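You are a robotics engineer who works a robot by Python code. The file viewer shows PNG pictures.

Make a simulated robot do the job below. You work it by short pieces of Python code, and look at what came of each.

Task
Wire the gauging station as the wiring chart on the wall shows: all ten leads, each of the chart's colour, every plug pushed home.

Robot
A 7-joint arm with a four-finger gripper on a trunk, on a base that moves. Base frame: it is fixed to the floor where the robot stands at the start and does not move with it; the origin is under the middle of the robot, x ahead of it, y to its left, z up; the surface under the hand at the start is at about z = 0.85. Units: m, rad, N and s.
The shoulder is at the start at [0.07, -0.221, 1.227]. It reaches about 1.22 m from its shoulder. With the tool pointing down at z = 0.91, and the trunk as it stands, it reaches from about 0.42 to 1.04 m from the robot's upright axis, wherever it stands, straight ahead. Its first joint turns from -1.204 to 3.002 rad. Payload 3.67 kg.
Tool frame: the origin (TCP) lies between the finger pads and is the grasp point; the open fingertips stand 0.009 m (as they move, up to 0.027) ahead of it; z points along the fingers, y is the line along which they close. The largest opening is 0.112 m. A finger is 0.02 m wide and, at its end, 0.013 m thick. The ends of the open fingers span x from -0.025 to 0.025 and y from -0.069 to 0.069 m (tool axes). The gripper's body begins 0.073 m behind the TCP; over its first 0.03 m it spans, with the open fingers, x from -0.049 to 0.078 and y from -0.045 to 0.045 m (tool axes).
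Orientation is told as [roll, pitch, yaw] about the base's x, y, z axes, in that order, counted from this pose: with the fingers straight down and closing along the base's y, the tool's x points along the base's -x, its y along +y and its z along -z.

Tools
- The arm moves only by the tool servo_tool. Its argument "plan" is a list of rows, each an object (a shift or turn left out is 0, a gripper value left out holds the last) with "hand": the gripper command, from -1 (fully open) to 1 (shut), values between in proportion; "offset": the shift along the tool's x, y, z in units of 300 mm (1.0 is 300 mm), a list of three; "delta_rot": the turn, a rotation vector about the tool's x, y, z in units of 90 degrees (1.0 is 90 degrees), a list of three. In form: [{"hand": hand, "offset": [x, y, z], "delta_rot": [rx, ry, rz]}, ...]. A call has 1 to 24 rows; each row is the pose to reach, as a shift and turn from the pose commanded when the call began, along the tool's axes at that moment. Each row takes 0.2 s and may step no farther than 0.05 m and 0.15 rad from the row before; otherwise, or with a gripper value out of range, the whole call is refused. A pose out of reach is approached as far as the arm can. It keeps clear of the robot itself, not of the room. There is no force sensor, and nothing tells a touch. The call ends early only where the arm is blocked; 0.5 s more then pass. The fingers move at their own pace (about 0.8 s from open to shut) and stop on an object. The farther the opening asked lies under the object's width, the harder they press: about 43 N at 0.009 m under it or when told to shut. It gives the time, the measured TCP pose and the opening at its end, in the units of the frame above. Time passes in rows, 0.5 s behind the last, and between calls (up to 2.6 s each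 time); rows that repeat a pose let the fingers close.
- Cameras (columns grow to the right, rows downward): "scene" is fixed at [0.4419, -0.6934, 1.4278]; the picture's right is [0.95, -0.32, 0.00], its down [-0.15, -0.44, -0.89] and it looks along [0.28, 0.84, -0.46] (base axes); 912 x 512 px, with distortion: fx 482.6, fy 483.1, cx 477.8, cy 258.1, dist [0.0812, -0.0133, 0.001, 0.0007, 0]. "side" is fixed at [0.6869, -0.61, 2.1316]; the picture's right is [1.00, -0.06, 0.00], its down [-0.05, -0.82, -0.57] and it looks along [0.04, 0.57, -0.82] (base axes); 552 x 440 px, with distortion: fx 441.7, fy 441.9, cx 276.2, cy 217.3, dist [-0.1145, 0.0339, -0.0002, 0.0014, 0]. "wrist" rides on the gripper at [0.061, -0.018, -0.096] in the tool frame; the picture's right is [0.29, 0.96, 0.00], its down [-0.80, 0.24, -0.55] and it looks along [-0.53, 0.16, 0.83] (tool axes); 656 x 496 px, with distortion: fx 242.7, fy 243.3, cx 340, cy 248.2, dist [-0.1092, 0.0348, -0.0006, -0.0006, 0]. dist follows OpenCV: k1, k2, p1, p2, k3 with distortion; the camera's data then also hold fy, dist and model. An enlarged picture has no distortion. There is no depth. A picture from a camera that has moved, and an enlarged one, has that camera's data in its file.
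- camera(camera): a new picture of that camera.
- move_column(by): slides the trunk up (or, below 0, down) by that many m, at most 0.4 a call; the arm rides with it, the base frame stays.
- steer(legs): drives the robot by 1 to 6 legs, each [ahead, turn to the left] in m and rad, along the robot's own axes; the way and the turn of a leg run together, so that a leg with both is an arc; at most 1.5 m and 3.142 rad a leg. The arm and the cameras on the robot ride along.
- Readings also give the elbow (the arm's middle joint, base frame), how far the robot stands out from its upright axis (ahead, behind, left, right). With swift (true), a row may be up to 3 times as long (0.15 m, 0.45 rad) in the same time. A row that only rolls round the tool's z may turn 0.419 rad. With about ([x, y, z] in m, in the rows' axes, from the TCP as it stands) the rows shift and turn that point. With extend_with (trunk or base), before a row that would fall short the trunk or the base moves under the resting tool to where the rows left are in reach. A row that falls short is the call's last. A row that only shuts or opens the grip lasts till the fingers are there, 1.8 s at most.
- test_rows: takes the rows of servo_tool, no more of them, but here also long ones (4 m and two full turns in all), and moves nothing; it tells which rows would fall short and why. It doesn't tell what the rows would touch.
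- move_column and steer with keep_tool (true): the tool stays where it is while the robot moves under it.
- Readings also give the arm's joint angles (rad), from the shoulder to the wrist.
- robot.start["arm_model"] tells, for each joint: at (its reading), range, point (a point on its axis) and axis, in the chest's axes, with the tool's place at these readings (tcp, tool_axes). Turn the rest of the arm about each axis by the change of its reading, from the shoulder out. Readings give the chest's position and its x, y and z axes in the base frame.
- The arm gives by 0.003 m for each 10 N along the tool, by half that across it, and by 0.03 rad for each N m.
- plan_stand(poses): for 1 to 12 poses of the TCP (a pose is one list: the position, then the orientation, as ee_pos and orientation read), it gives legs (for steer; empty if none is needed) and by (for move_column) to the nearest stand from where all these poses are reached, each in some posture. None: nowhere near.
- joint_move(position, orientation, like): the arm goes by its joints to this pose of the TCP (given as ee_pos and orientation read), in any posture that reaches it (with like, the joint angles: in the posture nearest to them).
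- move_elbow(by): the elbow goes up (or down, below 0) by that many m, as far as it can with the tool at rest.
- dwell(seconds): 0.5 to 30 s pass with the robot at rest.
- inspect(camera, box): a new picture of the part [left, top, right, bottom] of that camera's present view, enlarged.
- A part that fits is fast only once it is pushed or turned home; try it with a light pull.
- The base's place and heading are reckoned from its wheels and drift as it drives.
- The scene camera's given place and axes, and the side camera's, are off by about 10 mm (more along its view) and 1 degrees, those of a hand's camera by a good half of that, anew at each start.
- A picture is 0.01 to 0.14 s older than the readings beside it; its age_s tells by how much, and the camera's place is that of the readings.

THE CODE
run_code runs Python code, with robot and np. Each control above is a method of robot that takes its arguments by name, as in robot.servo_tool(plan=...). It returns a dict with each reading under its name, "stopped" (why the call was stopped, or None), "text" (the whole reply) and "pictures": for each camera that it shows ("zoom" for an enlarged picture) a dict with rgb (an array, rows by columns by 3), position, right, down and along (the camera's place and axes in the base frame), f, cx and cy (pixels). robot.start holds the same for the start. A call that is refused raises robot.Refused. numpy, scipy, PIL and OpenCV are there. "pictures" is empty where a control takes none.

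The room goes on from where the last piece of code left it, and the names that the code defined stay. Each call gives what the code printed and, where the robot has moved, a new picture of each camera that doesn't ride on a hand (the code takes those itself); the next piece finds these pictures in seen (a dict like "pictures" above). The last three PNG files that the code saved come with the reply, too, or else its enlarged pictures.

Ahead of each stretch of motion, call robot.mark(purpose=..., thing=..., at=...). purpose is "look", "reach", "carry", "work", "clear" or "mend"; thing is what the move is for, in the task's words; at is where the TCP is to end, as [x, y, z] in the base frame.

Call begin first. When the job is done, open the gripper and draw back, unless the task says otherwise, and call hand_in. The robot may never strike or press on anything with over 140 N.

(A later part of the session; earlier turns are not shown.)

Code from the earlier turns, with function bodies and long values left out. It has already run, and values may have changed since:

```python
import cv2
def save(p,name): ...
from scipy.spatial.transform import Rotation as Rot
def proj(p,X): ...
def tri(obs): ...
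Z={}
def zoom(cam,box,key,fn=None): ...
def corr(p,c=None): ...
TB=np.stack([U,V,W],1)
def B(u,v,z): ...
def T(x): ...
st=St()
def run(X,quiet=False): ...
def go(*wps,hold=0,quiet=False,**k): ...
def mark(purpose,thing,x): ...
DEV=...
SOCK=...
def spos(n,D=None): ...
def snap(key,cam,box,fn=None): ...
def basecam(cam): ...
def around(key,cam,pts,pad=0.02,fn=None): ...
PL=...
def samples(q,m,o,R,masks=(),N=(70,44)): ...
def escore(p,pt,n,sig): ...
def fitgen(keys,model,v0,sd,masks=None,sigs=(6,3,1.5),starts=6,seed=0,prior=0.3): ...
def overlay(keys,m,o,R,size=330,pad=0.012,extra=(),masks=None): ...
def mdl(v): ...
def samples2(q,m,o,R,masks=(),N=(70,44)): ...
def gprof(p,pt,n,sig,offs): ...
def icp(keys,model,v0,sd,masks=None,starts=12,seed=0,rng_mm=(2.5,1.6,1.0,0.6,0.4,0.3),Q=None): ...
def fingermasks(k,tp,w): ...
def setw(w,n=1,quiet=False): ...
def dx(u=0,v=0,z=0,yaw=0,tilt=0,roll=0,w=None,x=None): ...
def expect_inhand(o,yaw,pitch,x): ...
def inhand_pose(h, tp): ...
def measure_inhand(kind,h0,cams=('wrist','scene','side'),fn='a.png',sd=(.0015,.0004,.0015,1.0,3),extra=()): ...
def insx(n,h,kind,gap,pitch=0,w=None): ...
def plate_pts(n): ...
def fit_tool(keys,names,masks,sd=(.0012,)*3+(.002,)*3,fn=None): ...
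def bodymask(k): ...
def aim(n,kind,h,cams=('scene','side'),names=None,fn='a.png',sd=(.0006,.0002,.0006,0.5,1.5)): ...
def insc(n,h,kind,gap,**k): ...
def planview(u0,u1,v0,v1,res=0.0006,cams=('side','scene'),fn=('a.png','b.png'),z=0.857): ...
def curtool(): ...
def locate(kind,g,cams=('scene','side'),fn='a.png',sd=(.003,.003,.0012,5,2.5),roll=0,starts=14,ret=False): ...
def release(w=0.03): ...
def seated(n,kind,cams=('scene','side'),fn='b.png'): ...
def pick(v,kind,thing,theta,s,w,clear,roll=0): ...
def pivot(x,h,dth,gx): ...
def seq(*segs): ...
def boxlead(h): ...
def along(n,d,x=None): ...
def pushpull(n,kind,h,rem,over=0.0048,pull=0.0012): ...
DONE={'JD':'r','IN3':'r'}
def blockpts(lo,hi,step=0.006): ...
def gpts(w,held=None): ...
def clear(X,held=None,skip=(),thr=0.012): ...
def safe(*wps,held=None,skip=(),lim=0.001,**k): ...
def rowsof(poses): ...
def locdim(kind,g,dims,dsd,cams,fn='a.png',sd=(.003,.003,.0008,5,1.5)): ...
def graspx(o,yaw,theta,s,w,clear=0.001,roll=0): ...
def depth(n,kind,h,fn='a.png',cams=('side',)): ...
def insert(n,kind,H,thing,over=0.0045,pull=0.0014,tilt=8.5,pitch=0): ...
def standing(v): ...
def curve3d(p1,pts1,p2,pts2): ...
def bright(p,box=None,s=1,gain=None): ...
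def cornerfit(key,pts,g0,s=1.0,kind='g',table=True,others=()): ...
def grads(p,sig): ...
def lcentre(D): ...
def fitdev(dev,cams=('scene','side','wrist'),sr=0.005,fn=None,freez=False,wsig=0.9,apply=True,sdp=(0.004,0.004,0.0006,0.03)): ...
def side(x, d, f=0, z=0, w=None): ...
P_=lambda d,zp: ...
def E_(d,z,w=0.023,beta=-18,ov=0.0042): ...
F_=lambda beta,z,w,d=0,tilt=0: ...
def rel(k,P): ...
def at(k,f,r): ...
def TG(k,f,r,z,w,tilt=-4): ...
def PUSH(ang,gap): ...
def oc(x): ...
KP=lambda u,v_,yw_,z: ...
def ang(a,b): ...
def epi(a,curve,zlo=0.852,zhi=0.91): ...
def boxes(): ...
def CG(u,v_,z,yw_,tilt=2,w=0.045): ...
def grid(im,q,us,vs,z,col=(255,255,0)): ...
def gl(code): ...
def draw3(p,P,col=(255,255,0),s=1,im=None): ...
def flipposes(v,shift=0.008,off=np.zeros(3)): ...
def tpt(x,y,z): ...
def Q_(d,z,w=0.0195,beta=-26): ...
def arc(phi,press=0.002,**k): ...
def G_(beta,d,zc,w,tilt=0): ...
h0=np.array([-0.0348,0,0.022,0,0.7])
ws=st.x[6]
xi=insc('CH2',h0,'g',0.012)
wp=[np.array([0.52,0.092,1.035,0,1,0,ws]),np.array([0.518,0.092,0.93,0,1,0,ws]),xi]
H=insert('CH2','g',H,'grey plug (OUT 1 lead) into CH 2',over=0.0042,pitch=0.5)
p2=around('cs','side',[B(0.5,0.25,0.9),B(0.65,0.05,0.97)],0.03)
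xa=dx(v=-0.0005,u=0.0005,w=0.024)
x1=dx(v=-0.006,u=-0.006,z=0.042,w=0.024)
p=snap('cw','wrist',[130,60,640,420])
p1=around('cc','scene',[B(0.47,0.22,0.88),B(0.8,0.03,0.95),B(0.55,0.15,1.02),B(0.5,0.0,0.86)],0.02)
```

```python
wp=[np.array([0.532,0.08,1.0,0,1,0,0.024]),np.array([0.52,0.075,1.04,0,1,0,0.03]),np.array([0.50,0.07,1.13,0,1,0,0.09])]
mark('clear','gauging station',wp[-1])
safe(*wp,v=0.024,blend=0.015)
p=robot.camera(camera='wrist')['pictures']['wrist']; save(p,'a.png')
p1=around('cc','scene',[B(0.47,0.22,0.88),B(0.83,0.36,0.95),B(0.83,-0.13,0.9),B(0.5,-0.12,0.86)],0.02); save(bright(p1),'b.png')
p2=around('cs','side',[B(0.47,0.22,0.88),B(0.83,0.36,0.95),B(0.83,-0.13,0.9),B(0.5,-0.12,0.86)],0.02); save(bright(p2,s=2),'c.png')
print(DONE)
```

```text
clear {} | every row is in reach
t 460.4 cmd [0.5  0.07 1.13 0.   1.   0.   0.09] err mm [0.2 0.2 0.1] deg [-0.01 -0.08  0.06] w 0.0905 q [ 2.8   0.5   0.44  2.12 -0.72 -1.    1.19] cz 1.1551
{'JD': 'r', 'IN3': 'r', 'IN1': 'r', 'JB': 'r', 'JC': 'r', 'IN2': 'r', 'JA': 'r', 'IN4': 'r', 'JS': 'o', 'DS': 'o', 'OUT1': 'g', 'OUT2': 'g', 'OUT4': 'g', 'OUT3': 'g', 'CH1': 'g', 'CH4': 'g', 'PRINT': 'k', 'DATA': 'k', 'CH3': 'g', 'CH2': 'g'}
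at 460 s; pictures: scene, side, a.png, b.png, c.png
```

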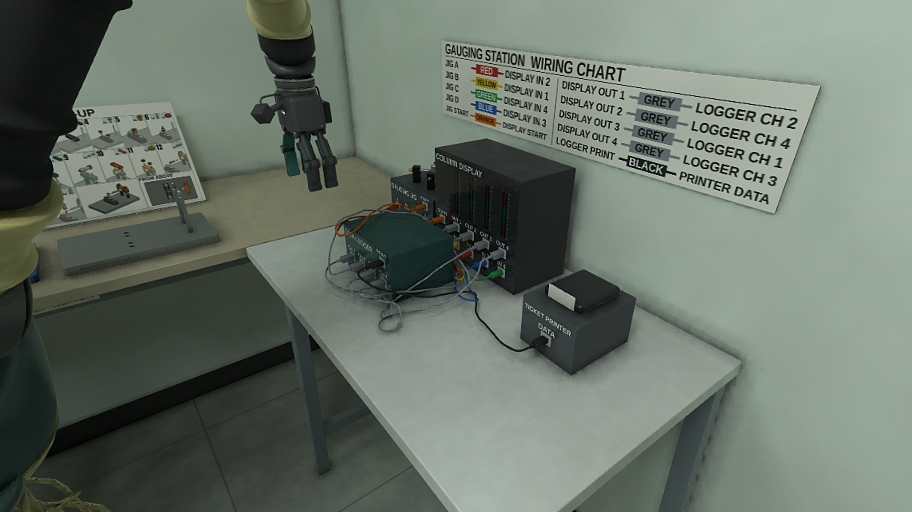

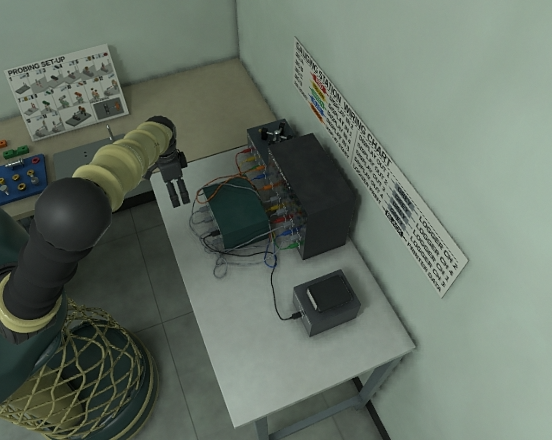

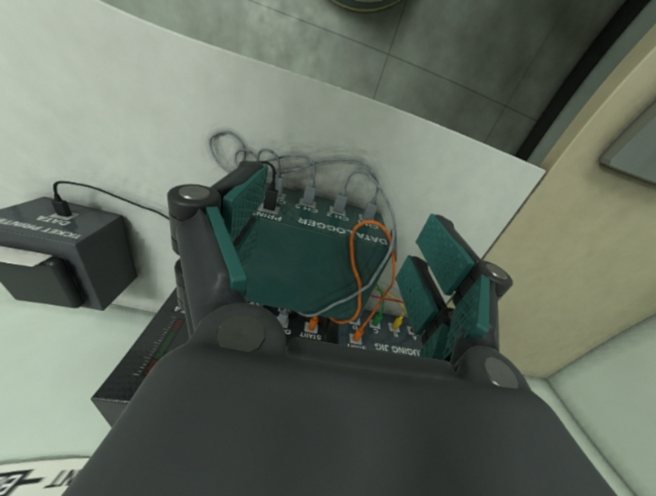

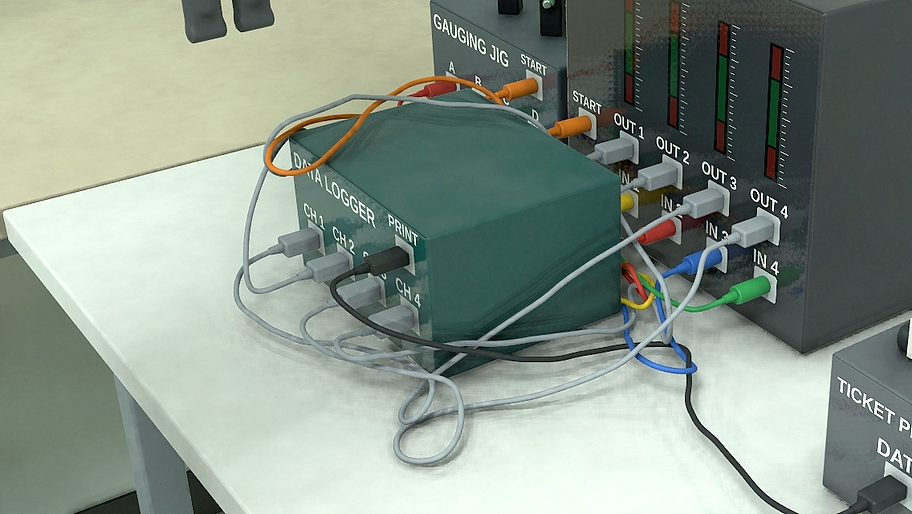

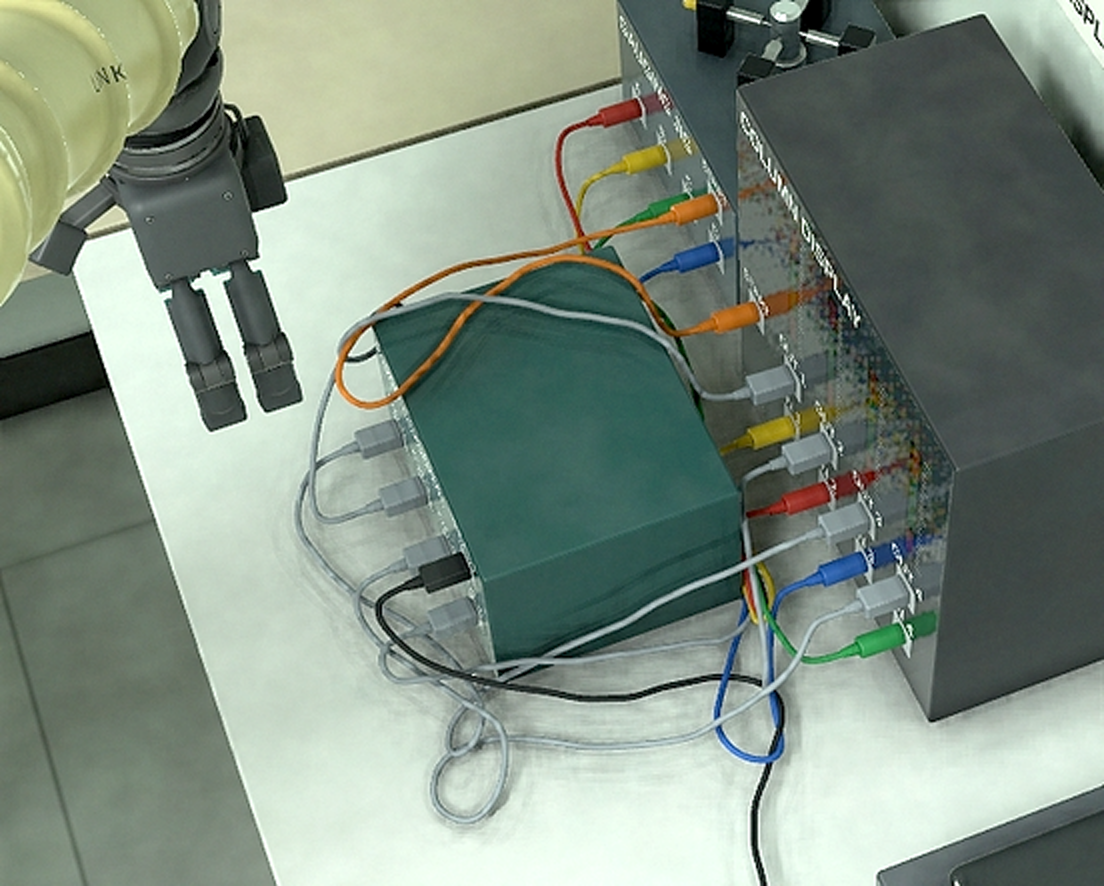

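```python
for d_ in ('L','D','J','P'):
    try: fitdev(d_,cams=('scene','side'),apply=False)
    except Exception as e: print(d_,e)
print(DEV.keys())
tiles=[]
for n,k_ in DONE.items():
    cams=('side',) if n in ('JB','JC','JD','JA','IN1') else ('scene','side')
    try:
        im=seated(n,k_,cams=cams,fn=None)
        if im.shape[1]<600: im=np.hstack([im,np.zeros_like(im)])
        im=cv2.resize(im,(400,200),interpolation=cv2.INTER_AREA); cv2.putText(im,n,(5,190),0,0.6,(255,255,0),2); tiles.append(im)
    except Exception as e: print(n,'ERR',e)
while len(tiles)%4: tiles.append(np.zeros_like(tiles[0]))
save(np.vstack([np.hstack(tiles[i:i+4]) for i in range(0,len(tiles),4)]),'a.png')
p=zoom('scene',[435,30,830,225],'ch'); save(p,'b.png')
```

```text
L [('scene', 'CH4')]
 o [0.5924 0.0017 0.8929] yaw 0.02 shift mm [-0.01  0.01  0.  ] sd [0.53 0.97 0.58] 1.72 deg wrist off [0. 0. 0.] rms 0.0
 logger from start mm [-41.6   3.4]
D [('scene', 'IN4'), ('scene', 'IN3'), ('scene', 'IN1'), ('scene', 'OUT3'), ('scene', 'OUT2'), ('scene', 'OUT1'), ('scene', 'DS')]
 o [ 0.8199 -0.1141  0.8931] yaw -0.43 shift mm [-0.04 -0.07  0.05] sd [0.7  0.77 0.49] 0.09 deg wrist off [0. 0. 0.] rms 0.52
J [('scene', 'JS')]
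 o [0.8325 0.2066 0.893 ] yaw -0.44 shift mm [ 0.   -0.07 -0.  ] sd [0.84 1.27 0.56] 1.72 deg wrist off [0. 0. 0.] rms 0.0
P [('scene', 'DATA')]
 o [ 0.7259 -0.341   0.8926] yaw -0.40 shift mm [-0.1   0.04 -0.  ] sd [0.69 0.59 0.59] 1.72 deg wrist off [0. 0. 0.] rms 0.0
dict_keys(['D', 'J', 'P', 'L', 'L0', 'L1', 'L2', 'L3'])
JD seated mm [-0.56 -0.09 -0.08] [-0.3 -0.3] [-58.1, -58.0] sd 0.17
IN3 seated mm [-0.48 -0.24 -0.02] [ 0.1 -0.2] [-108.5, -108.4] sd 0.13
IN1 seated mm [-0.71 -0.06 -0.05] [-0.2 -0.1] [-58.4, -58.4] sd 0.17
JB seated mm [-0.64 -0.08 -0.08] [-0.1 -0.1] [-59.5, -59.4] sd 0.16
JC seated mm [-0.3  -0.13 -0.11] [0.3 0.2] [-47.8, -47.7] sd 0.2
IN2 seated mm [-0.49  0.02  0.01] [-0.7 -0.6] [-108.6, -108.6] sd 0.13
JA seated mm [-0.62 -0.13 -0.13] [-0.2 -0.2] [-58.5, -58.4] sd 0.16
IN4 seated mm [-0.52 -0.04  0.13] [-0.4 -0.5] [-113.6, -113.5] sd 0.14
JS seated mm [-0.61 -0.02 -0.07] [0.1 0.1] [-119.4, -119.3] sd 0.12
DS seated mm [-0.53  0.05  0.15] [-0.5 -0.9] [-119.0, -119.0] sd 0.12
OUT1 seated mm [-0.7   0.08  0.12] [-0.8 -0.6] [-77.1, -77.0] sd 0.16
OUT2 seated mm [-0.63 -0.08  0.03] [0.3 0.2] [-82.9, -82.8] sd 0.15
OUT4 seated mm [-0.64 -0.06  0.03] [-0.2 -0.1] [-73.8, -73.8] sd 0.17
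OUT3 seated mm [-0.59 -0.06  0.02] [-0.3  0. ] [-77.5, -77.5] sd 0.16
CH1 seated mm [-0.61  0.   -0.02] [-0.4 -0.3] [-67.9, -67.9] sd 0.13
CH4 seated mm [-1.09 -0.21  0.01] [ 0.5 -0.3] [-61.0, -60.9] sd 0.15
PRINT seated mm [-0.92 -0.17 -0.13] [-0.7 -0.4] [-87.6, -87.6] sd 0.12
DATA seated mm [-1.51 -0.22  0.07] [-0.5 -0.8] [-70.9, -70.8] sd 0.15
CH3 seated mm [-0.7  -0.16 -0.17] [0.2 0.2] [-58.5, -58.4] sd 0.14
CH2 seated mm [-0.48 -0.17 -0.11] [-0.  -0.1] [-62.1, -62.0] sd 0.14
at 460 s; pictures: a.png, b.png
```

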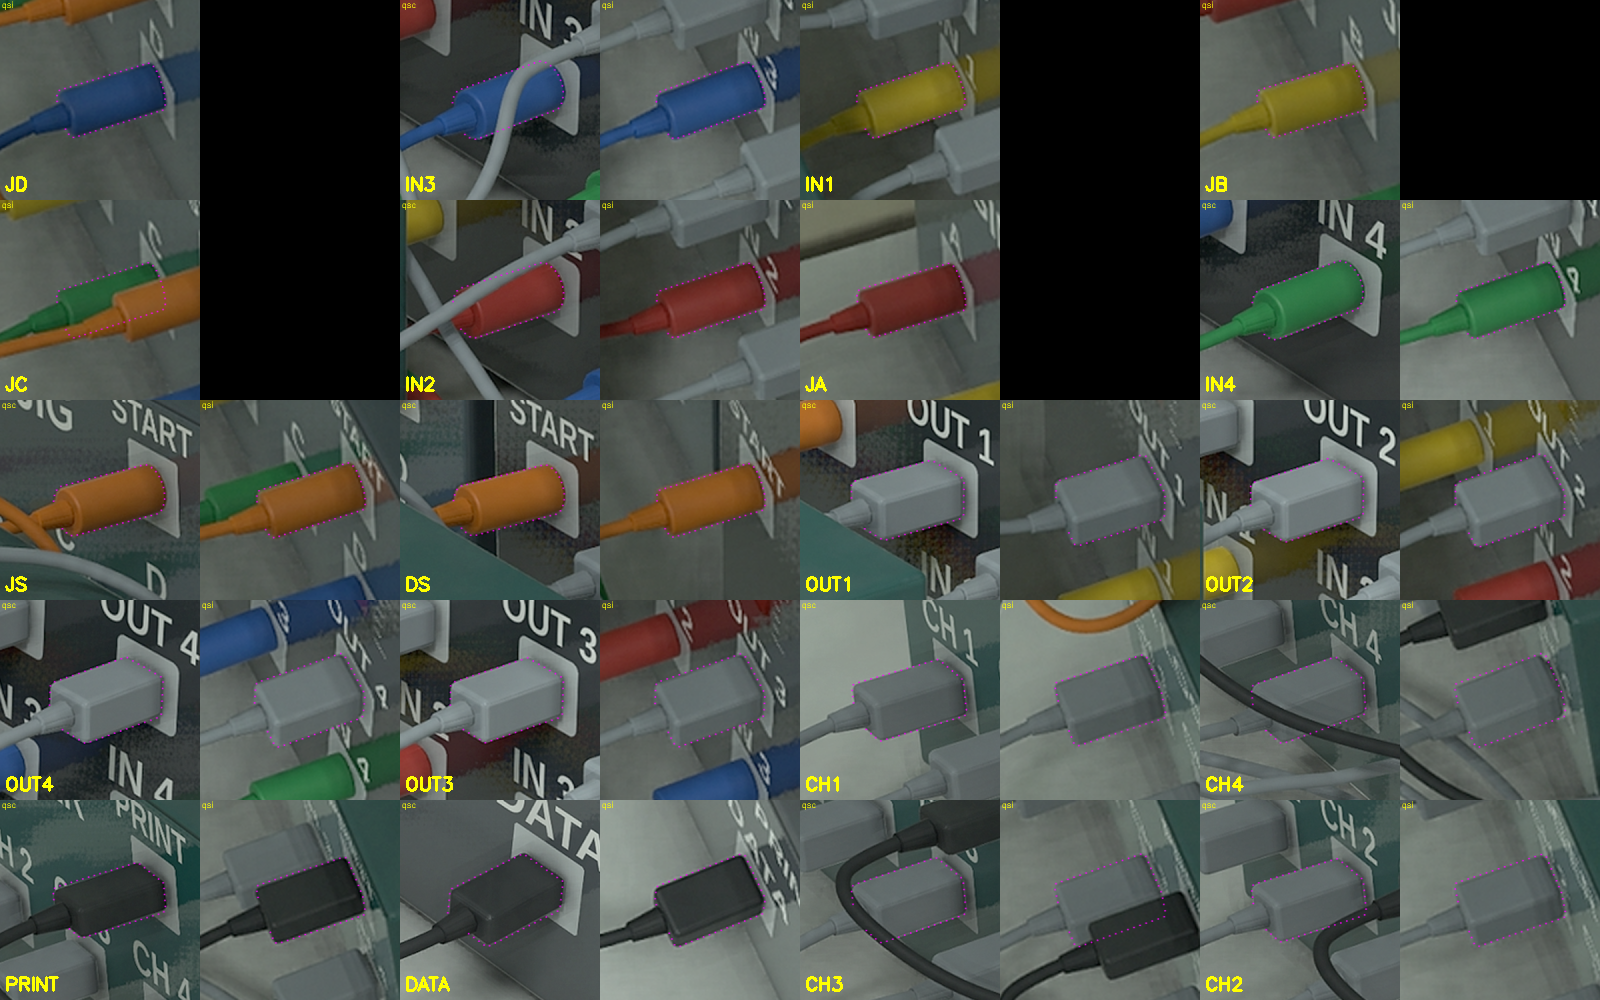

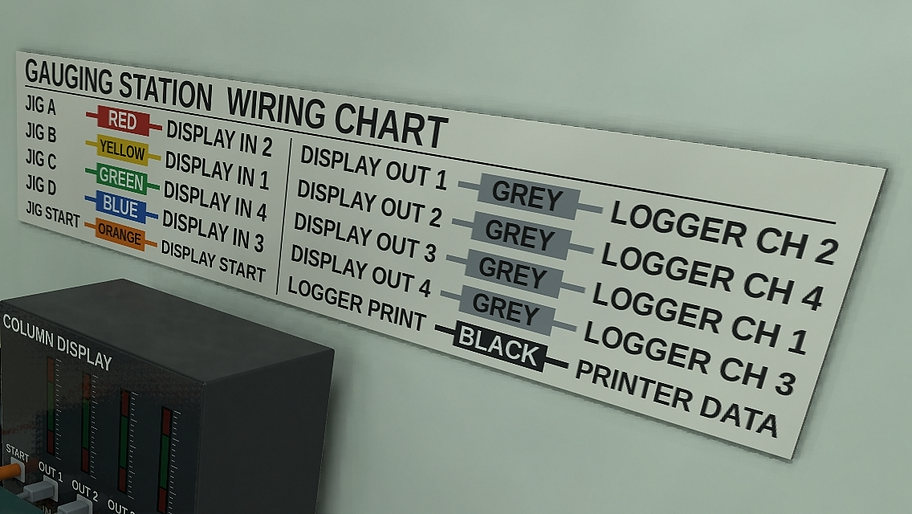

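```python
rowsI=[]
for n,k_ in (('DATA','k'),('PRINT','k'),('CH4','g'),('CH2','g')):
    t=[]
    for c in ('scene','side'):
        seated(n,k_,cams=(c,),fn=None); key='q'+c[:2]; p=Z[key]; q=corr(p)
        uv=proj(q,spos(n)-0.008*(TB@np.array([1,0,0]))); ppm=q['f']/np.linalg.norm(spos(n)-q['position'])/1000; h_=int(26*ppm); x0_,y0_=int(uv[0])-h_,int(uv[1])-h_
        crop=p['rgb'][max(y0_,0):y0_+2*h_,max(x0_,0):x0_+2*h_]; s_=480/(2*h_)
        im=cv2.resize(bright(crop),(480,480),interpolation=cv2.INTER_CUBIC)
        for X_ in plate_pts(n)[0]:
            a_=(proj(q,X_)-[x0_,y0_]+0.5)*s_-0.5; cv2.circle(im,(int(round(a_[0])),int(round(a_[1]))),1,(255,0,0),-1)
        cv2.putText(im,n+' '+c,(5,20),0,0.6,(255,255,0),2); t.append(im)
    rowsI.append(np.hstack(t))
save(np.vstack(rowsI[:2]),'a.png'); save(np.vstack(rowsI[2:]),'b.png')
```

```text
DATA seated mm [-0.63  0.   -0.  ] [-0.8 -0.8] [-31.7, -31.6] sd 0.31
DATA seated mm [-1.71 -0.11 -0.05] [-0.3 -0.2] [-45.1, -45.1] sd 0.16
PRINT seated mm [-0.69 -0.07 -0.11] [-0.2 -0.3] [-44.7, -44.6] sd 0.21
PRINT seated mm [-1.01 -0.1  -0.07] [-0.6 -0.4] [-44.1, -44.1] sd 0.14
CH4 seated mm [-0.78 -0.   -0.01] [ 0. -0.] [-31.4, -31.4] sd 0.23
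CH4 seated mm [-1.56 -0.23 -0.15] [0.2 0.2] [-30.5, -30.4] sd 0.2
CH2 seated mm [-0.39 -0.05 -0.07] [0.1 0.1] [-30.3, -30.3] sd 0.21
CH2 seated mm [ 0.2  -0.15 -0.11] [-0.1 -0.3] [-31.9, -31.9] sd 0.19
at 460 s; pictures: a.png, b.png
```

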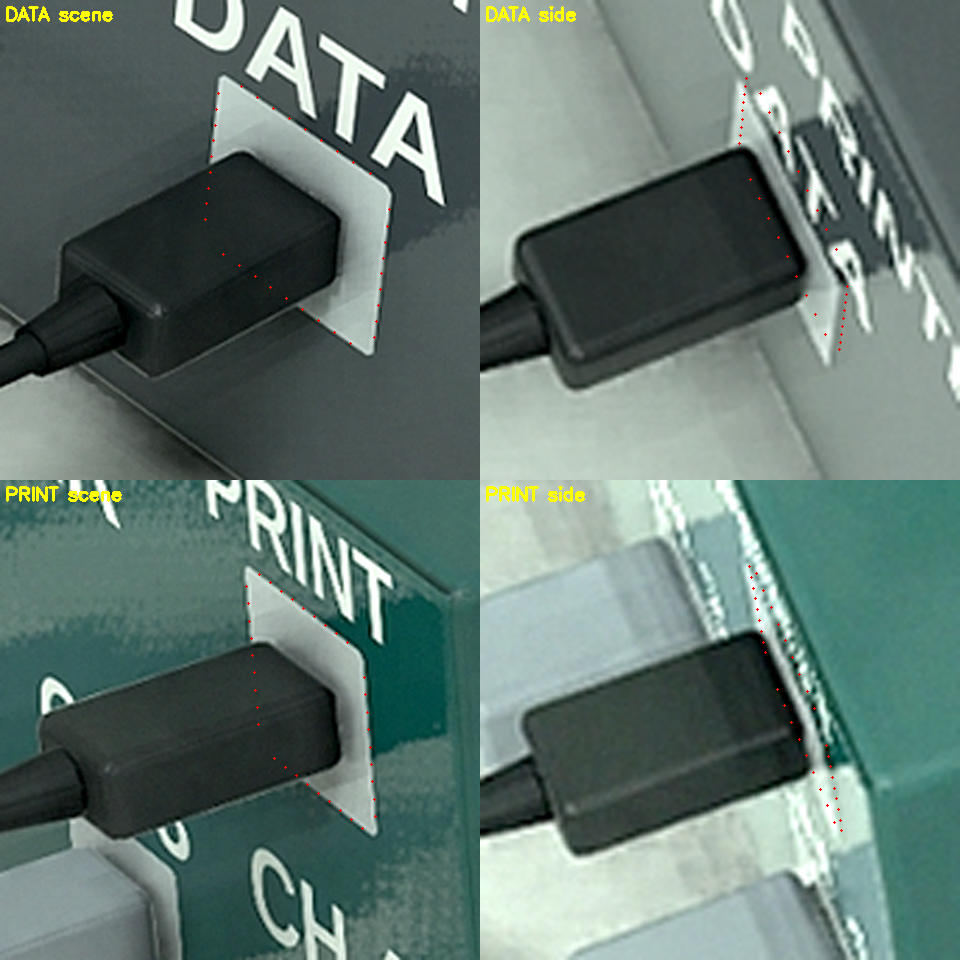

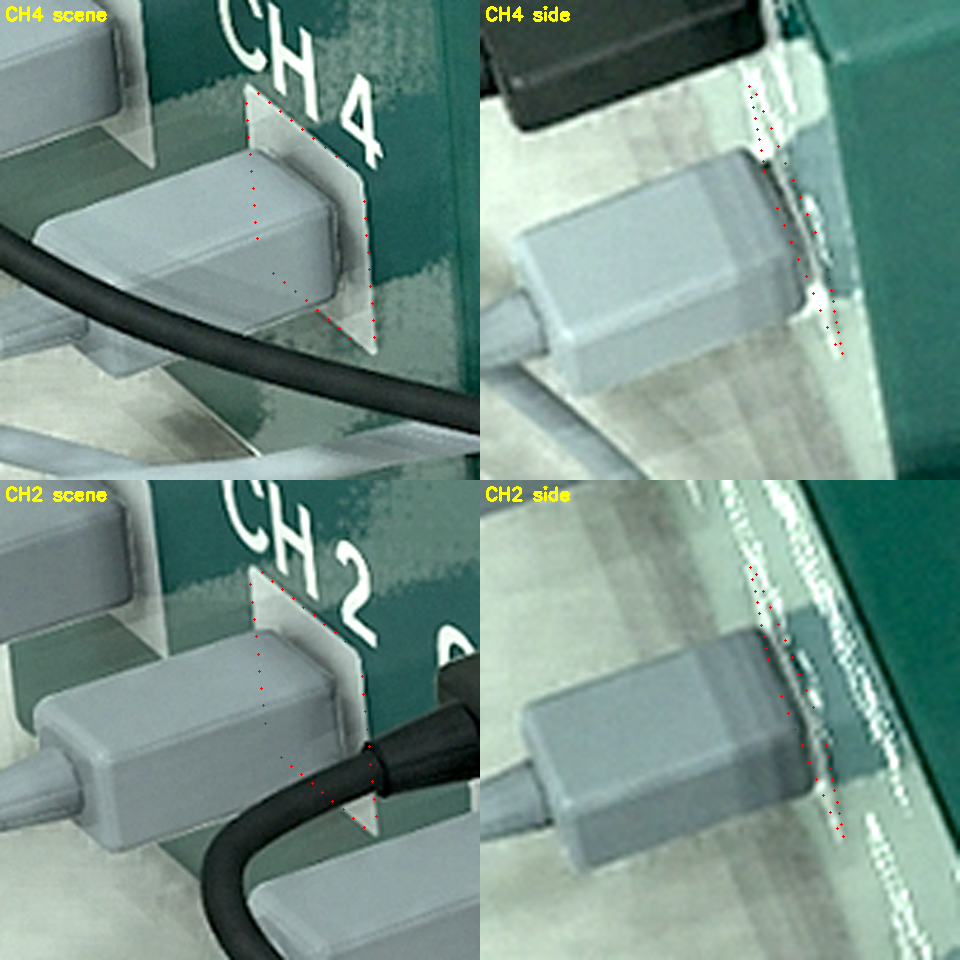

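```python
t=[]
for n in ('CH1','CH2','CH3','CH4'):
    r=[]
    for c in ('side','scene','wrist'):
        p=around('z',c,[spos(n)],0.012); q=corr(p)
        uv=proj(q,spos(n)-0.003*(TB@np.array([1,0,0]))); ppm=q['f']/np.linalg.norm(spos(n)-q['position'])/1000; h_=int(16*ppm); x0_,y0_=int(uv[0])-h_,int(uv[1])-h_
        crop=p['rgb'][max(y0_,0):y0_+2*h_,max(x0_,0):x0_+2*h_]
        im=cv2.resize(np.clip(crop.astype(float)*1.6,0,255).astype(np.uint8),(330,330),interpolation=cv2.INTER_CUBIC); cv2.putText(im,n+' '+c,(5,20),0,0.6,(255,255,0),2); r.append(im)
    t.append(np.vstack(r))
save(np.hstack(t),'a.png')
for rep_ in range(2):
    for n in ('CH1','CH2','CH3','CH4'):
        for c in ('side','scene','wrist'):
            print(c,end=' '); 
            try: seated(n,'g',cams=(c,),fn=None)
            except Exception as e: print(n,'hidden')
```

```text
side CH1 seated mm [-0.71  0.01  0.  ] [-0.5 -0.5] [-34.3, -34.3] sd 0.16
scene CH1 seated mm [-0.47  0.01  0.01] [ 0.  -0.1] [-34.3, -34.3] sd 0.21
wrist CH1 seated mm [-0.79 -0.34 -0.11] [0.4 0.1] [-30.5, -30.4] sd 0.23
side CH2 seated mm [ 0.11 -0.15 -0.1 ] [-0.1 -0.2] [-32.0, -31.9] sd 0.2
scene CH2 seated mm [-0.41 -0.05 -0.08] [0.1 0.1] [-30.0, -30.0] sd 0.22
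wrist CH2 seated mm [-0.09 -0.4  -0.05] [1.  0.1] [-25.8, -25.7] sd 0.26
side CH3 seated mm [-0.79 -0.18 -0.13] [ 0.1 -0.1] [-25.9, -25.9] sd 0.18
scene CH3 seated mm [-0.71 -0.07 -0.11] [0.4 0.5] [-32.2, -32.2] sd 0.23
wrist CH3 seated mm [-0.19 -0.37  0.01] [ 0.8 -0. ] [-29.1, -29.1] sd 0.26
side CH4 seated mm [-1.12 -0.22 -0.14] [0.3 0. ] [-30.5, -30.4] sd 0.2
scene CH4 seated mm [-0.78 -0.   -0.01] [ 0. -0.] [-31.1, -31.1] sd 0.23
wrist CH4 seated mm [-1.15 -0.44  0.06] [ 1.1 -0.1] [-16.0, -15.9] sd 0.27
side CH1 seated mm [-0.7   0.01  0.01] [-0.5 -0.5] [-34.1, -34.1] sd 0.16
scene CH1 seated mm [-0.44  0.01  0.02] [ 0.1 -0.1] [-34.5, -34.5] sd 0.21
wrist CH1 seated mm [-0.79 -0.34 -0.11] [0.4 0.1] [-30.4, -30.3] sd 0.22
side CH2 seated mm [ 0.1  -0.16 -0.11] [-0.1 -0.2] [-32.1, -32.0] sd 0.2
scene CH2 seated mm [-0.39 -0.05 -0.07] [0.1 0.2] [-29.9, -29.9] sd 0.22
wrist CH2 seated mm [-0.1  -0.39 -0.04] [1.  0.1] [-25.2, -25.1] sd 0.26
side CH3 seated mm [-0.8  -0.19 -0.13] [-0.  -0.2] [-26.3, -26.3] sd 0.18
scene CH3 seated mm [-0.68 -0.06 -0.1 ] [0.5 0.6] [-32.2, -32.2] sd 0.24
wrist CH3 seated mm [-0.18 -0.38  0.01] [ 0.8 -0. ] [-28.7, -28.7] sd 0.26
side CH4 seated mm [-1.39 -0.23 -0.15] [0.2 0.1] [-30.2, -30.2] sd 0.21
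scene CH4 seated mm [-0.79  0.    0.  ] [0. 0.] [-31.0, -30.9] sd 0.23
wrist CH4 seated mm [-1.09 -0.46  0.06] [ 1.2 -0.2] [-16.8, -16.7] sd 0.27
at 460 s; pictures: a.png
```

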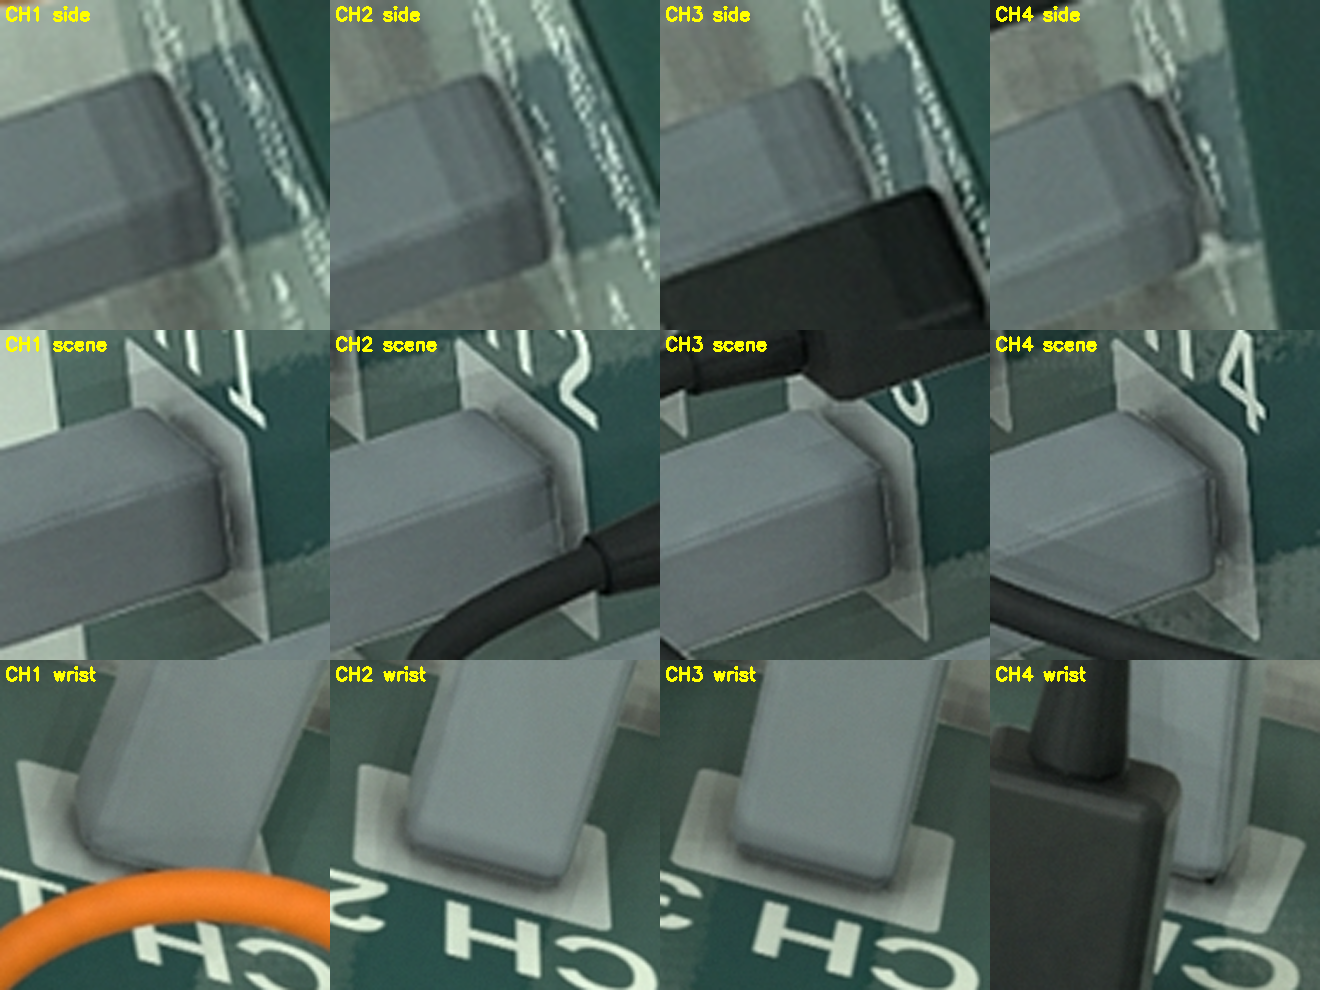

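```python
from scipy.ndimage import map_coordinates, gaussian_filter1d
def prof(n,cam,y,zs,N=4):
    d=DEV[SOCK[n][0]]; Rd=Rot.from_euler('z',d['yaw']).as_matrix(); ts=np.arange(-0.006,0.008,0.00005); acc=0
    for i in range(N):
        p=around('z',cam,[spos(n)],0.012); q=corr(p); g_=p['rgb'].astype(float).mean(2); S=[]
        for (yy,zz) in zs:
            P3=spos(n)+np.outer(ts,Rd[:,0])+yy*Rd[:,1]+zz*np.array([0,0,1.]); uv=proj(q,P3); S.append(map_coordinates(g_,[uv[:,1],uv[:,0]],order=3))
        acc=acc+np.mean(S,0)/N
    return ts*1e3,acc
import matplotlib; matplotlib.use('Agg'); import matplotlib.pyplot as plt
fig,ax=plt.subplots(2,2,figsize=(14,10))
for j,names in enumerate((('CH1','CH2','CH3','CH4'),('OUT1','OUT2','OUT3','OUT4'))):
    for n in names:
        t_,s_=prof(n,'scene',0,[(-0.008,z) for z in np.linspace(-0.001,0.004,8)],N=2); ax[0,j].plot(t_,s_,label=n)
        t_,s_=prof(n,'side',0,[(y,0.0061) for y in np.linspace(-0.001,0.005,8)],N=2); ax[1,j].plot(t_,s_,label=n)
    for i in range(2): ax[i,j].legend(); ax[i,j].grid(); ax[i,j].set_xticks(range(-6,9))
plt.tight_layout(); plt.savefig('a.png',dpi=90)
```

```text
Traceback (most recent call last):
  File "code255", line 11, in <module>
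    import matplotlib; matplotlib.use('Agg'); import matplotlib.pyplot as plt
    ^^^^^^^^^^^^^^^^^
ModuleNotFoundError: No module named 'matplotlib'
at 460 s; pictures: none, as the robot has not moved
```

```python
cols=[(0,0,255),(0,160,0),(255,140,0),(255,0,0)]; panels=[]
for cam,zs in (('scene',[(-0.008,z) for z in np.linspace(-0.001,0.004,8)]),('side',[(y,0.0061) for y in np.linspace(-0.001,0.005,8)])):
    row=[]
    for names in (('CH1','CH2','CH3','CH4'),('OUT1','OUT2','OUT3','OUT4')):
        im=np.full((480,700,3),255,np.uint8)
        for m_ in range(-6,9): cv2.line(im,((m_+6)*50,0),((m_+6)*50,480),(210,210,210),1); cv2.putText(im,str(m_),((m_+6)*50+2,475),0,0.4,(0,0,0),1)
        for i,n in enumerate(names):
            t_,s_=prof(n,cam,0,zs,N=2); pts_=np.c_[(t_+6)*50,470-s_*2.6].astype(np.int32); cv2.polylines(im,[pts_],False,cols[i],2,cv2.LINE_AA); cv2.putText(im,n+' '+cam,(5,20+20*i),0,0.55,cols[i],2)
        row.append(im)
    panels.append(np.hstack(row))
save(np.vstack(panels),'a.png')
```

```text
at 460 s; pictures: a.png
```

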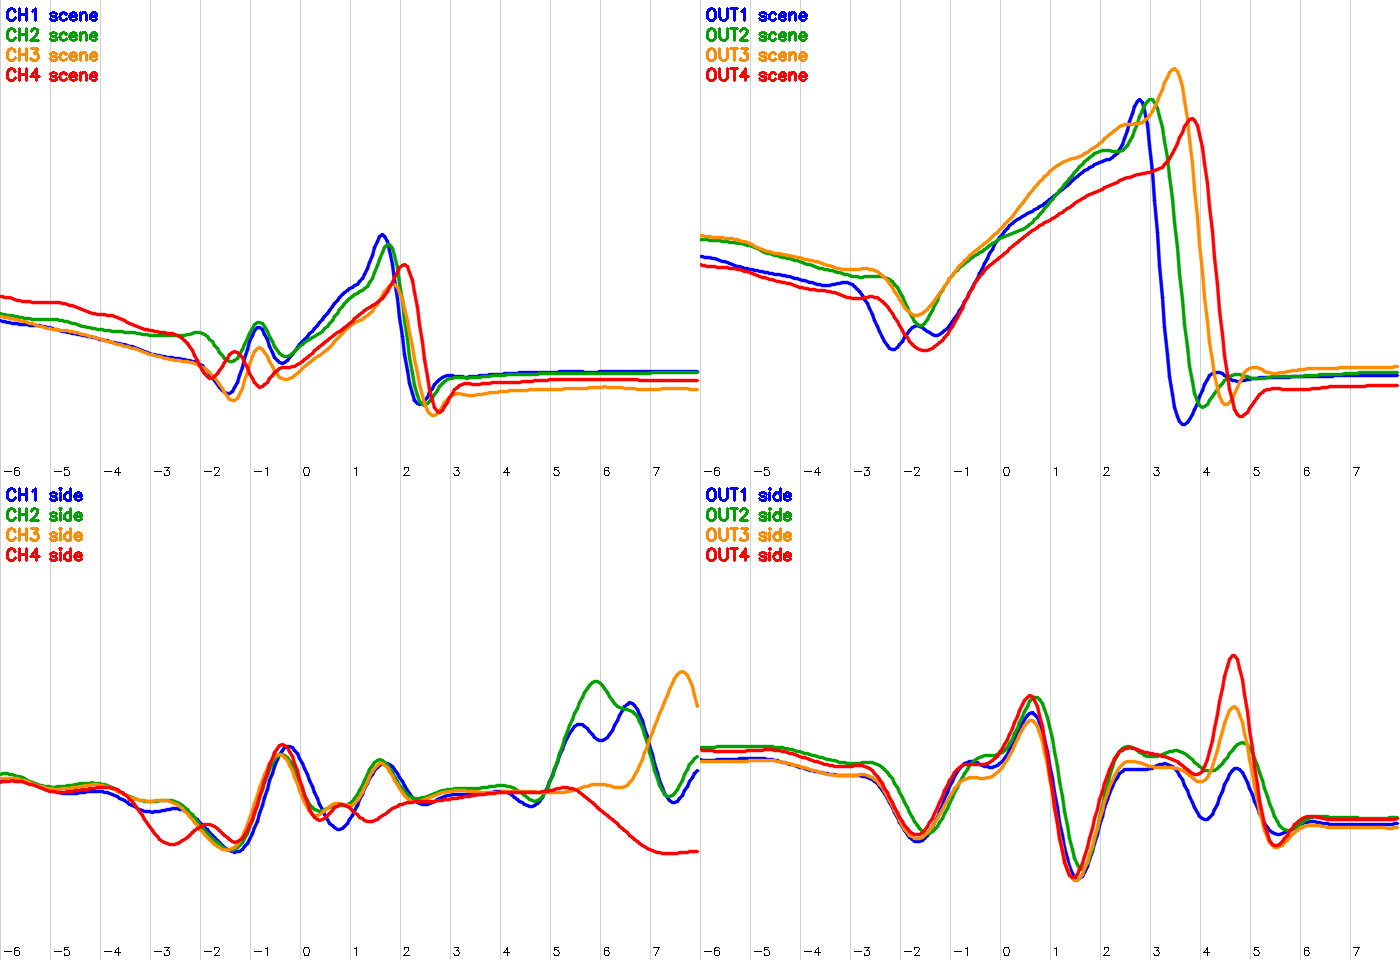

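```python
print(PL)
def pred(n,cam,y,z,which):
    d=DEV[SOCK[n][0]]; Rd=Rot.from_euler('z',d['yaw']).as_matrix(); q=corr(basecam(cam)); c_=Rd.T@(q['position']-spos(n))
    if which=='top': return (0.0111-z)*(-c_[0])/(c_[2]-0.0111)*1e3
    return (0.0125+y)*(-c_[0])/(-c_[1]-0.0125)*1e3
def edges(t_,s_,lo=-3.2,hi=8):
    g_=np.gradient(gaussian_filter1d(s_,3),t_); out=[]
    for i in range(1,len(t_)-1):
        if lo<t_[i]<hi and abs(g_[i])>=abs(g_[i-1]) and abs(g_[i])>abs(g_[i+1]) and abs(g_[i])>12: out.append((round(t_[i],2),int(g_[i])))
    return out
panels=[]
for cam in ('scene','side'):
    row=[]
    for names in (('PRINT','DATA','CH2','OUT4'),('IN1','IN2','IN3','IN4','DS'),('JA','JB','JC','JD','JS')):
        im=np.full((480,700,3),255,np.uint8); cols5=cols+[(160,0,160)]
        for m_ in range(-6,9): cv2.line(im,((m_+6)*50,0),((m_+6)*50,480),(210,210,210),1); cv2.putText(im,str(m_),((m_+6)*50+2,475),0,0.4,(0,0,0),1)
        for i,n in enumerate(names):
            m=PL[DONE[n]]; hw,hh=(m['R'],m['R']) if m['kind']=='round' else (m['w'],m['h'])
            if cam=='scene' and n in ('JB','JC','JD'): continue
            if m['kind']=='round':
                a0=np.radians(30 if cam=='scene' else 57); zs=[(-hw*np.cos(a),hw*np.sin(a)) for a in (a0+np.radians(np.linspace(-10,10,6)) if cam=='scene' else np.radians(np.linspace(80,100,6)))]
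            else: zs=[(-hw,z) for z in np.linspace(-0.001,0.003,8)] if cam=='scene' else [(y,hh) for y in np.linspace(-0.003,0.003,8)]
            y_,z_=np.mean(zs,0); pe=pred(n,cam,y_,z_,'top' if cam=='side' else 'right')
            t_,s_=prof(n,cam,0,zs,N=2); pts_=np.c_[(t_+6)*50,470-s_*2.6].astype(np.int32); cv2.polylines(im,[pts_],False,cols5[i],2,cv2.LINE_AA); cv2.putText(im,n+' '+cam,(5,20+20*i),0,0.55,cols5[i],2)
            cv2.line(im,(int((pe+6)*50),400),(int((pe+6)*50),460),cols5[i],2); print(cam,n,'plate edge expected %.2f'%pe,[(float(a),b) for a,b in edges(t_,s_,hi=pe+1.2)])
        row.append(im)
    panels.append(np.hstack(row))
save(np.vstack(panels),'a.png')
```

```text
{'r': {'kind': 'round', 'R': 0.007, 'Lb': 0.028, 'r': 0.003, 'Lp': 0.03}, 'o': {'kind': 'round', 'R': 0.007, 'Lb': 0.028, 'r': 0.0025, 'Lp': 0.0098}, 'g': {'kind': 'box', 'w': 0.008, 'h': 0.0061, 'Lb': 0.0273, 'pw': 0.0059, 'ph': 0.0039, 'Lp': 0.0122}, 'k': {'kind': 'box', 'w': 0.0077, 'h': 0.005, 'Lb': 0.027, 'pw': 0.006, 'ph': 0.0022, 'Lp': 0.0093}}
scene PRINT plate edge expected 2.48 [(-0.95, 61), (0.1, 20), (0.7, 25), (1.95, 33), (2.55, -167), (3.1, 28)]
scene DATA plate edge expected 5.74 [(-1.8, 56), (-0.65, 41), (0.35, 18), (2.55, 12), (4.9, 26), (5.65, -163), (6.4, 24)]
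scene CH2 plate edge expected 2.07 [(-1.65, -19), (-1.05, 26), (-0.55, -27), (0.05, 12), (0.75, 22), (1.5, 35), (2.1, -109), (2.75, 18)]
scene OUT4 plate edge expected 4.18 [(-2.05, -29), (-0.7, 34), (0.2, 16), (1.45, 14), (3.5, 33), (4.35, -167), (5.1, 20)]
scene IN1 plate edge expected 4.82 [(-0.8, -46), (-0.1, 55), (4.75, -72)]
scene IN2 plate edge expected 5.16 [(-1.15, -38), (-0.45, 91), (1.15, 12), (5.2, -77)]
scene IN3 plate edge expected 5.56 [(-0.85, -42), (-0.1, 112), (0.55, -16), (4.35, 13), (5.7, -85), (6.5, 16)]
scene IN4 plate edge expected 6.02 [(-1.05, -32), (-0.35, 108), (4.9, 16), (6.2, -113), (6.95, 15)]
scene DS plate edge expected 4.51 [(-1.15, -45), (-0.4, 101), (1.1, 16), (3.35, 14), (4.35, -115), (5.45, 12)]
scene JA plate edge expected 3.62 [(-1.0, -27), (-0.1, 78), (3.45, -43), (4.15, 16)]
scene JS plate edge expected 4.15 [(-1.05, -35), (-0.3, 86), (3.3, 15), (4.2, -80)]
side PRINT plate edge expected 0.78 [(-2.05, -13), (-1.05, 82), (0.05, -79), (0.7, 67)]
side DATA plate edge expected 1.40 [(-2.8, -22), (-1.9, 98), (-0.65, 48), (-0.0, -113), (0.65, 106), (1.25, -52), (2.5, 128)]
side CH2 plate edge expected 0.61 [(-2.05, -21), (-0.75, 50), (0.05, -45), (1.25, 52)]
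side OUT4 plate edge expected 1.58 [(-2.15, -33), (-1.2, 34), (0.25, 41), (1.05, -106), (1.9, 65)]
side IN1 plate edge expected 1.26 [(-1.25, -33), (-0.5, 60), (0.65, -60), (1.55, 13)]
side IN2 plate edge expected 1.26 [(-1.5, -25), (-0.65, 67), (0.85, -89), (1.7, 42)]
side IN3 plate edge expected 1.26 [(-1.55, -33), (-0.75, 88), (0.7, -110), (1.6, 53), (2.35, -24)]
side IN4 plate edge expected 1.26 [(-1.5, -30), (-0.65, 99), (0.7, -115), (2.2, 93)]
side DS plate edge expected 1.31 [(-1.4, -29), (-0.5, 76), (0.75, -98), (1.55, 50)]
side JA plate edge expected 1.30 [(-1.55, -20), (-0.55, 69), (1.0, -68), (1.95, 16)]
side JB plate edge expected 1.30 [(-1.2, -19), (-0.25, 57), (1.15, -60)]
side JC plate edge expected 1.30 [(-1.45, -19), (-0.55, 81), (1.05, -82), (1.95, 14)]
side JD plate edge expected 1.30 [(-1.25, -23), (-0.35, 74), (1.15, -79), (2.05, 17)]
side JS plate edge expected 1.35 [(-1.45, -22), (-0.65, 56), (0.3, 21), (1.1, -79), (1.85, 16)]
at 460 s; pictures: none, as the robot has not moved
```

```python
pts=[B(0.505,0.03,0.87),B(0.6,-0.07,0.87),B(0.505,-0.07,0.95),B(0.6,0.03,0.95)]
p1=around('cc','scene',pts,0.005); p2=around('cs','side',pts,0.005); p3=around('cw','wrist',pts,0.005)
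save(bright(p1),'a.png'); save(bright(p2,s=2),'b.png'); save(bright(p3),'c.png')
```

```text
at 460 s; pictures: a.png, b.png, c.png
```

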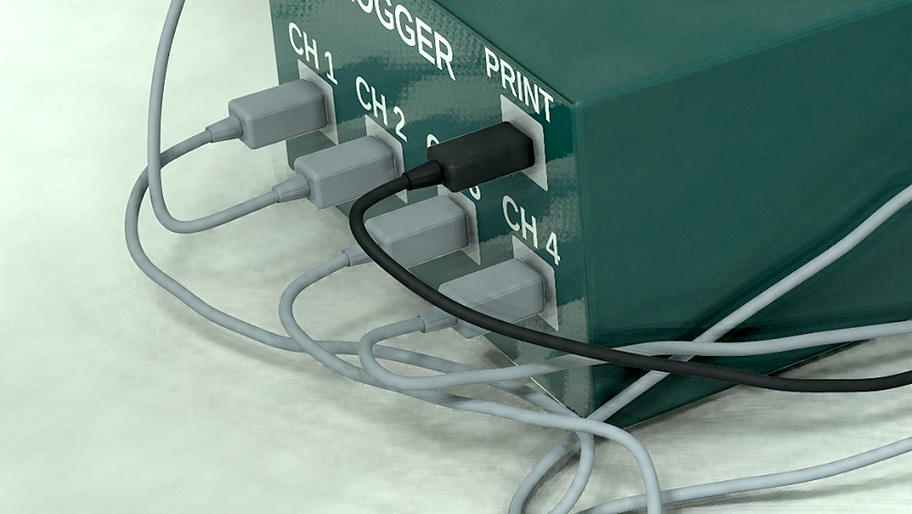

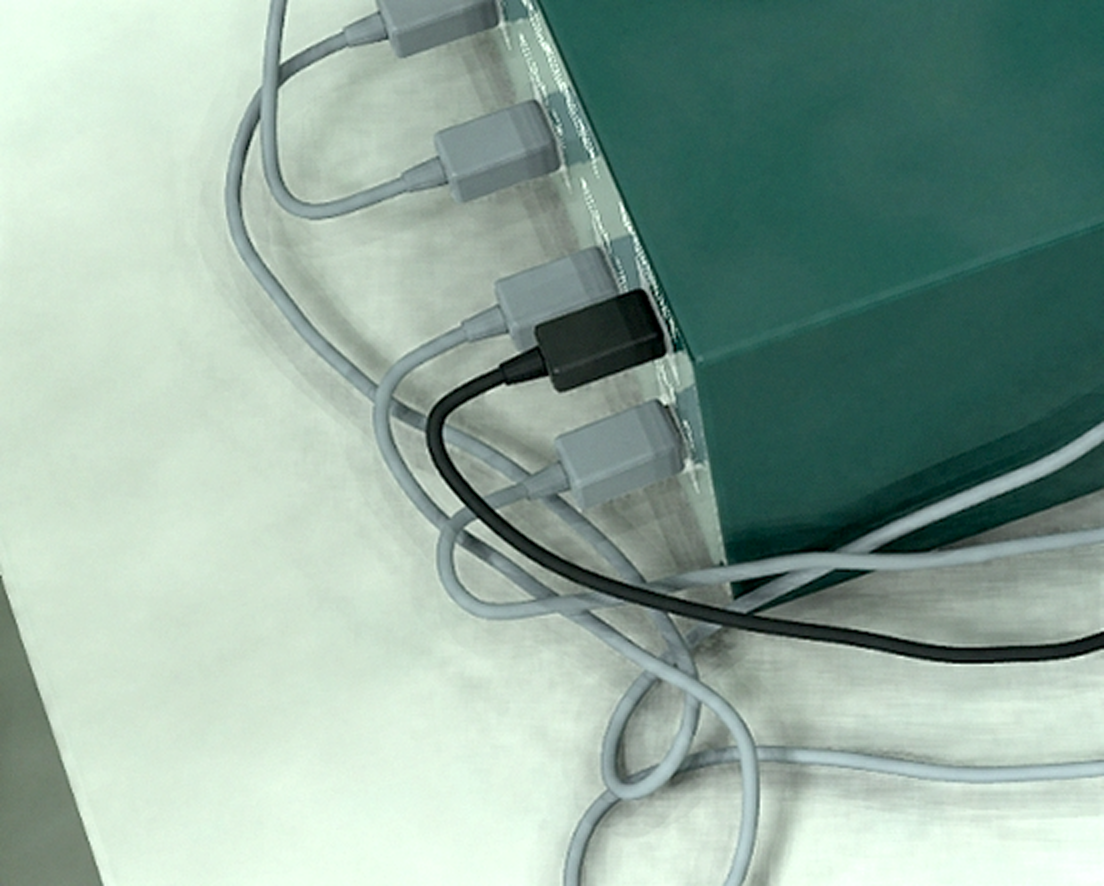

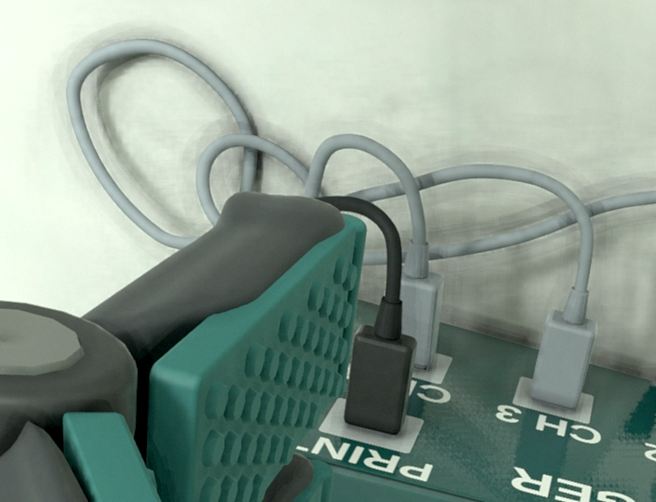

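```python
qc=corr(Z['cc']); qs=corr(Z['cs'])
def curve3(Cc,Cs,n=12):
    from scipy.interpolate import splprep,splev
    def dens(C_):
        tck,_=splprep(np.array(C_,float).T,s=0,k=3); return np.array(splev(np.linspace(0,1,300),tck)).T
    Dc=dens(Cc); Ds=dens(np.array(Cs)/2); out=[]; j0=0
    for i in np.linspace(0,299,n).astype(int):
        best=None
        for j in range(300):
            if abs(j-i)>70: continue
            X_,e=tri([(qc,Dc[i]),(qs,Ds[j])]); err=np.linalg.norm(e[0])+np.linalg.norm(e[1])+0.01*abs(j-i)
            if best is None or err<best[0]: best=(err,T(X_))
        out.append(best[1]); print(np.round(best[1],4),round(best[0],1))
    return np.array(out)
print('black'); BK=curve3([(405,181),(375,196),(357,215),(362,240),(395,270),(445,303),(510,330),(600,353),(680,368)],[(502,374),(462,395),(436,422),(438,455),(470,500),(530,550),(610,586),(690,610),(760,625)],14)
print('ch4'); G4=curve3([(422,324),(390,331),(367,345),(372,368),(400,383),(460,378),(550,367),(640,349)],[(527,490),(485,505),(452,528),(445,570),(478,608),(550,605),(640,590),(740,570)],12)
```

```text
black
[0.554  0.0017 0.9406] 0.6
[0.544  0.0005 0.9396] 0.7
[0.5386 0.0031 0.9318] 0.6
[ 0.5348 -0.0137  0.931 ] 0.8
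[ 0.5384 -0.0221  0.9271] 0.7
[ 0.543  -0.0291  0.9226] 1.0
[ 0.5485 -0.0347  0.9177] 0.9
[ 0.5551 -0.0396  0.9134] 0.8
[ 0.5623 -0.0442  0.9094] 0.8
[ 0.5699 -0.0487  0.9058] 1.0
[ 0.5776 -0.053   0.9024] 0.9
[ 0.5857 -0.057   0.8991] 0.9
[ 0.5927 -0.0606  0.8965] 7.7
[ 0.596  -0.0645  0.8968] 34.2
ch4
[ 0.5536 -0.0009  0.8939] 1.0
[ 0.5432 -0.0022  0.8961] 0.6
[ 0.5351 -0.0022  0.8927] 0.7
[ 0.5295 -0.0241  0.8966] 0.8
[ 0.5357 -0.0311  0.8954] 0.8
[ 0.5446 -0.033   0.8942] 0.9
[ 0.5547 -0.0337  0.8926] 0.9
[ 0.5645 -0.0345  0.8905] 0.9
[ 0.5741 -0.0356  0.8886] 0.9
[ 0.5841 -0.0362  0.8865] 0.9
[ 0.5941 -0.0366  0.885 ] 1.7
[ 0.5961 -0.0445  0.8926] 24.8
at 460 s; pictures: none, as the robot has not moved
```

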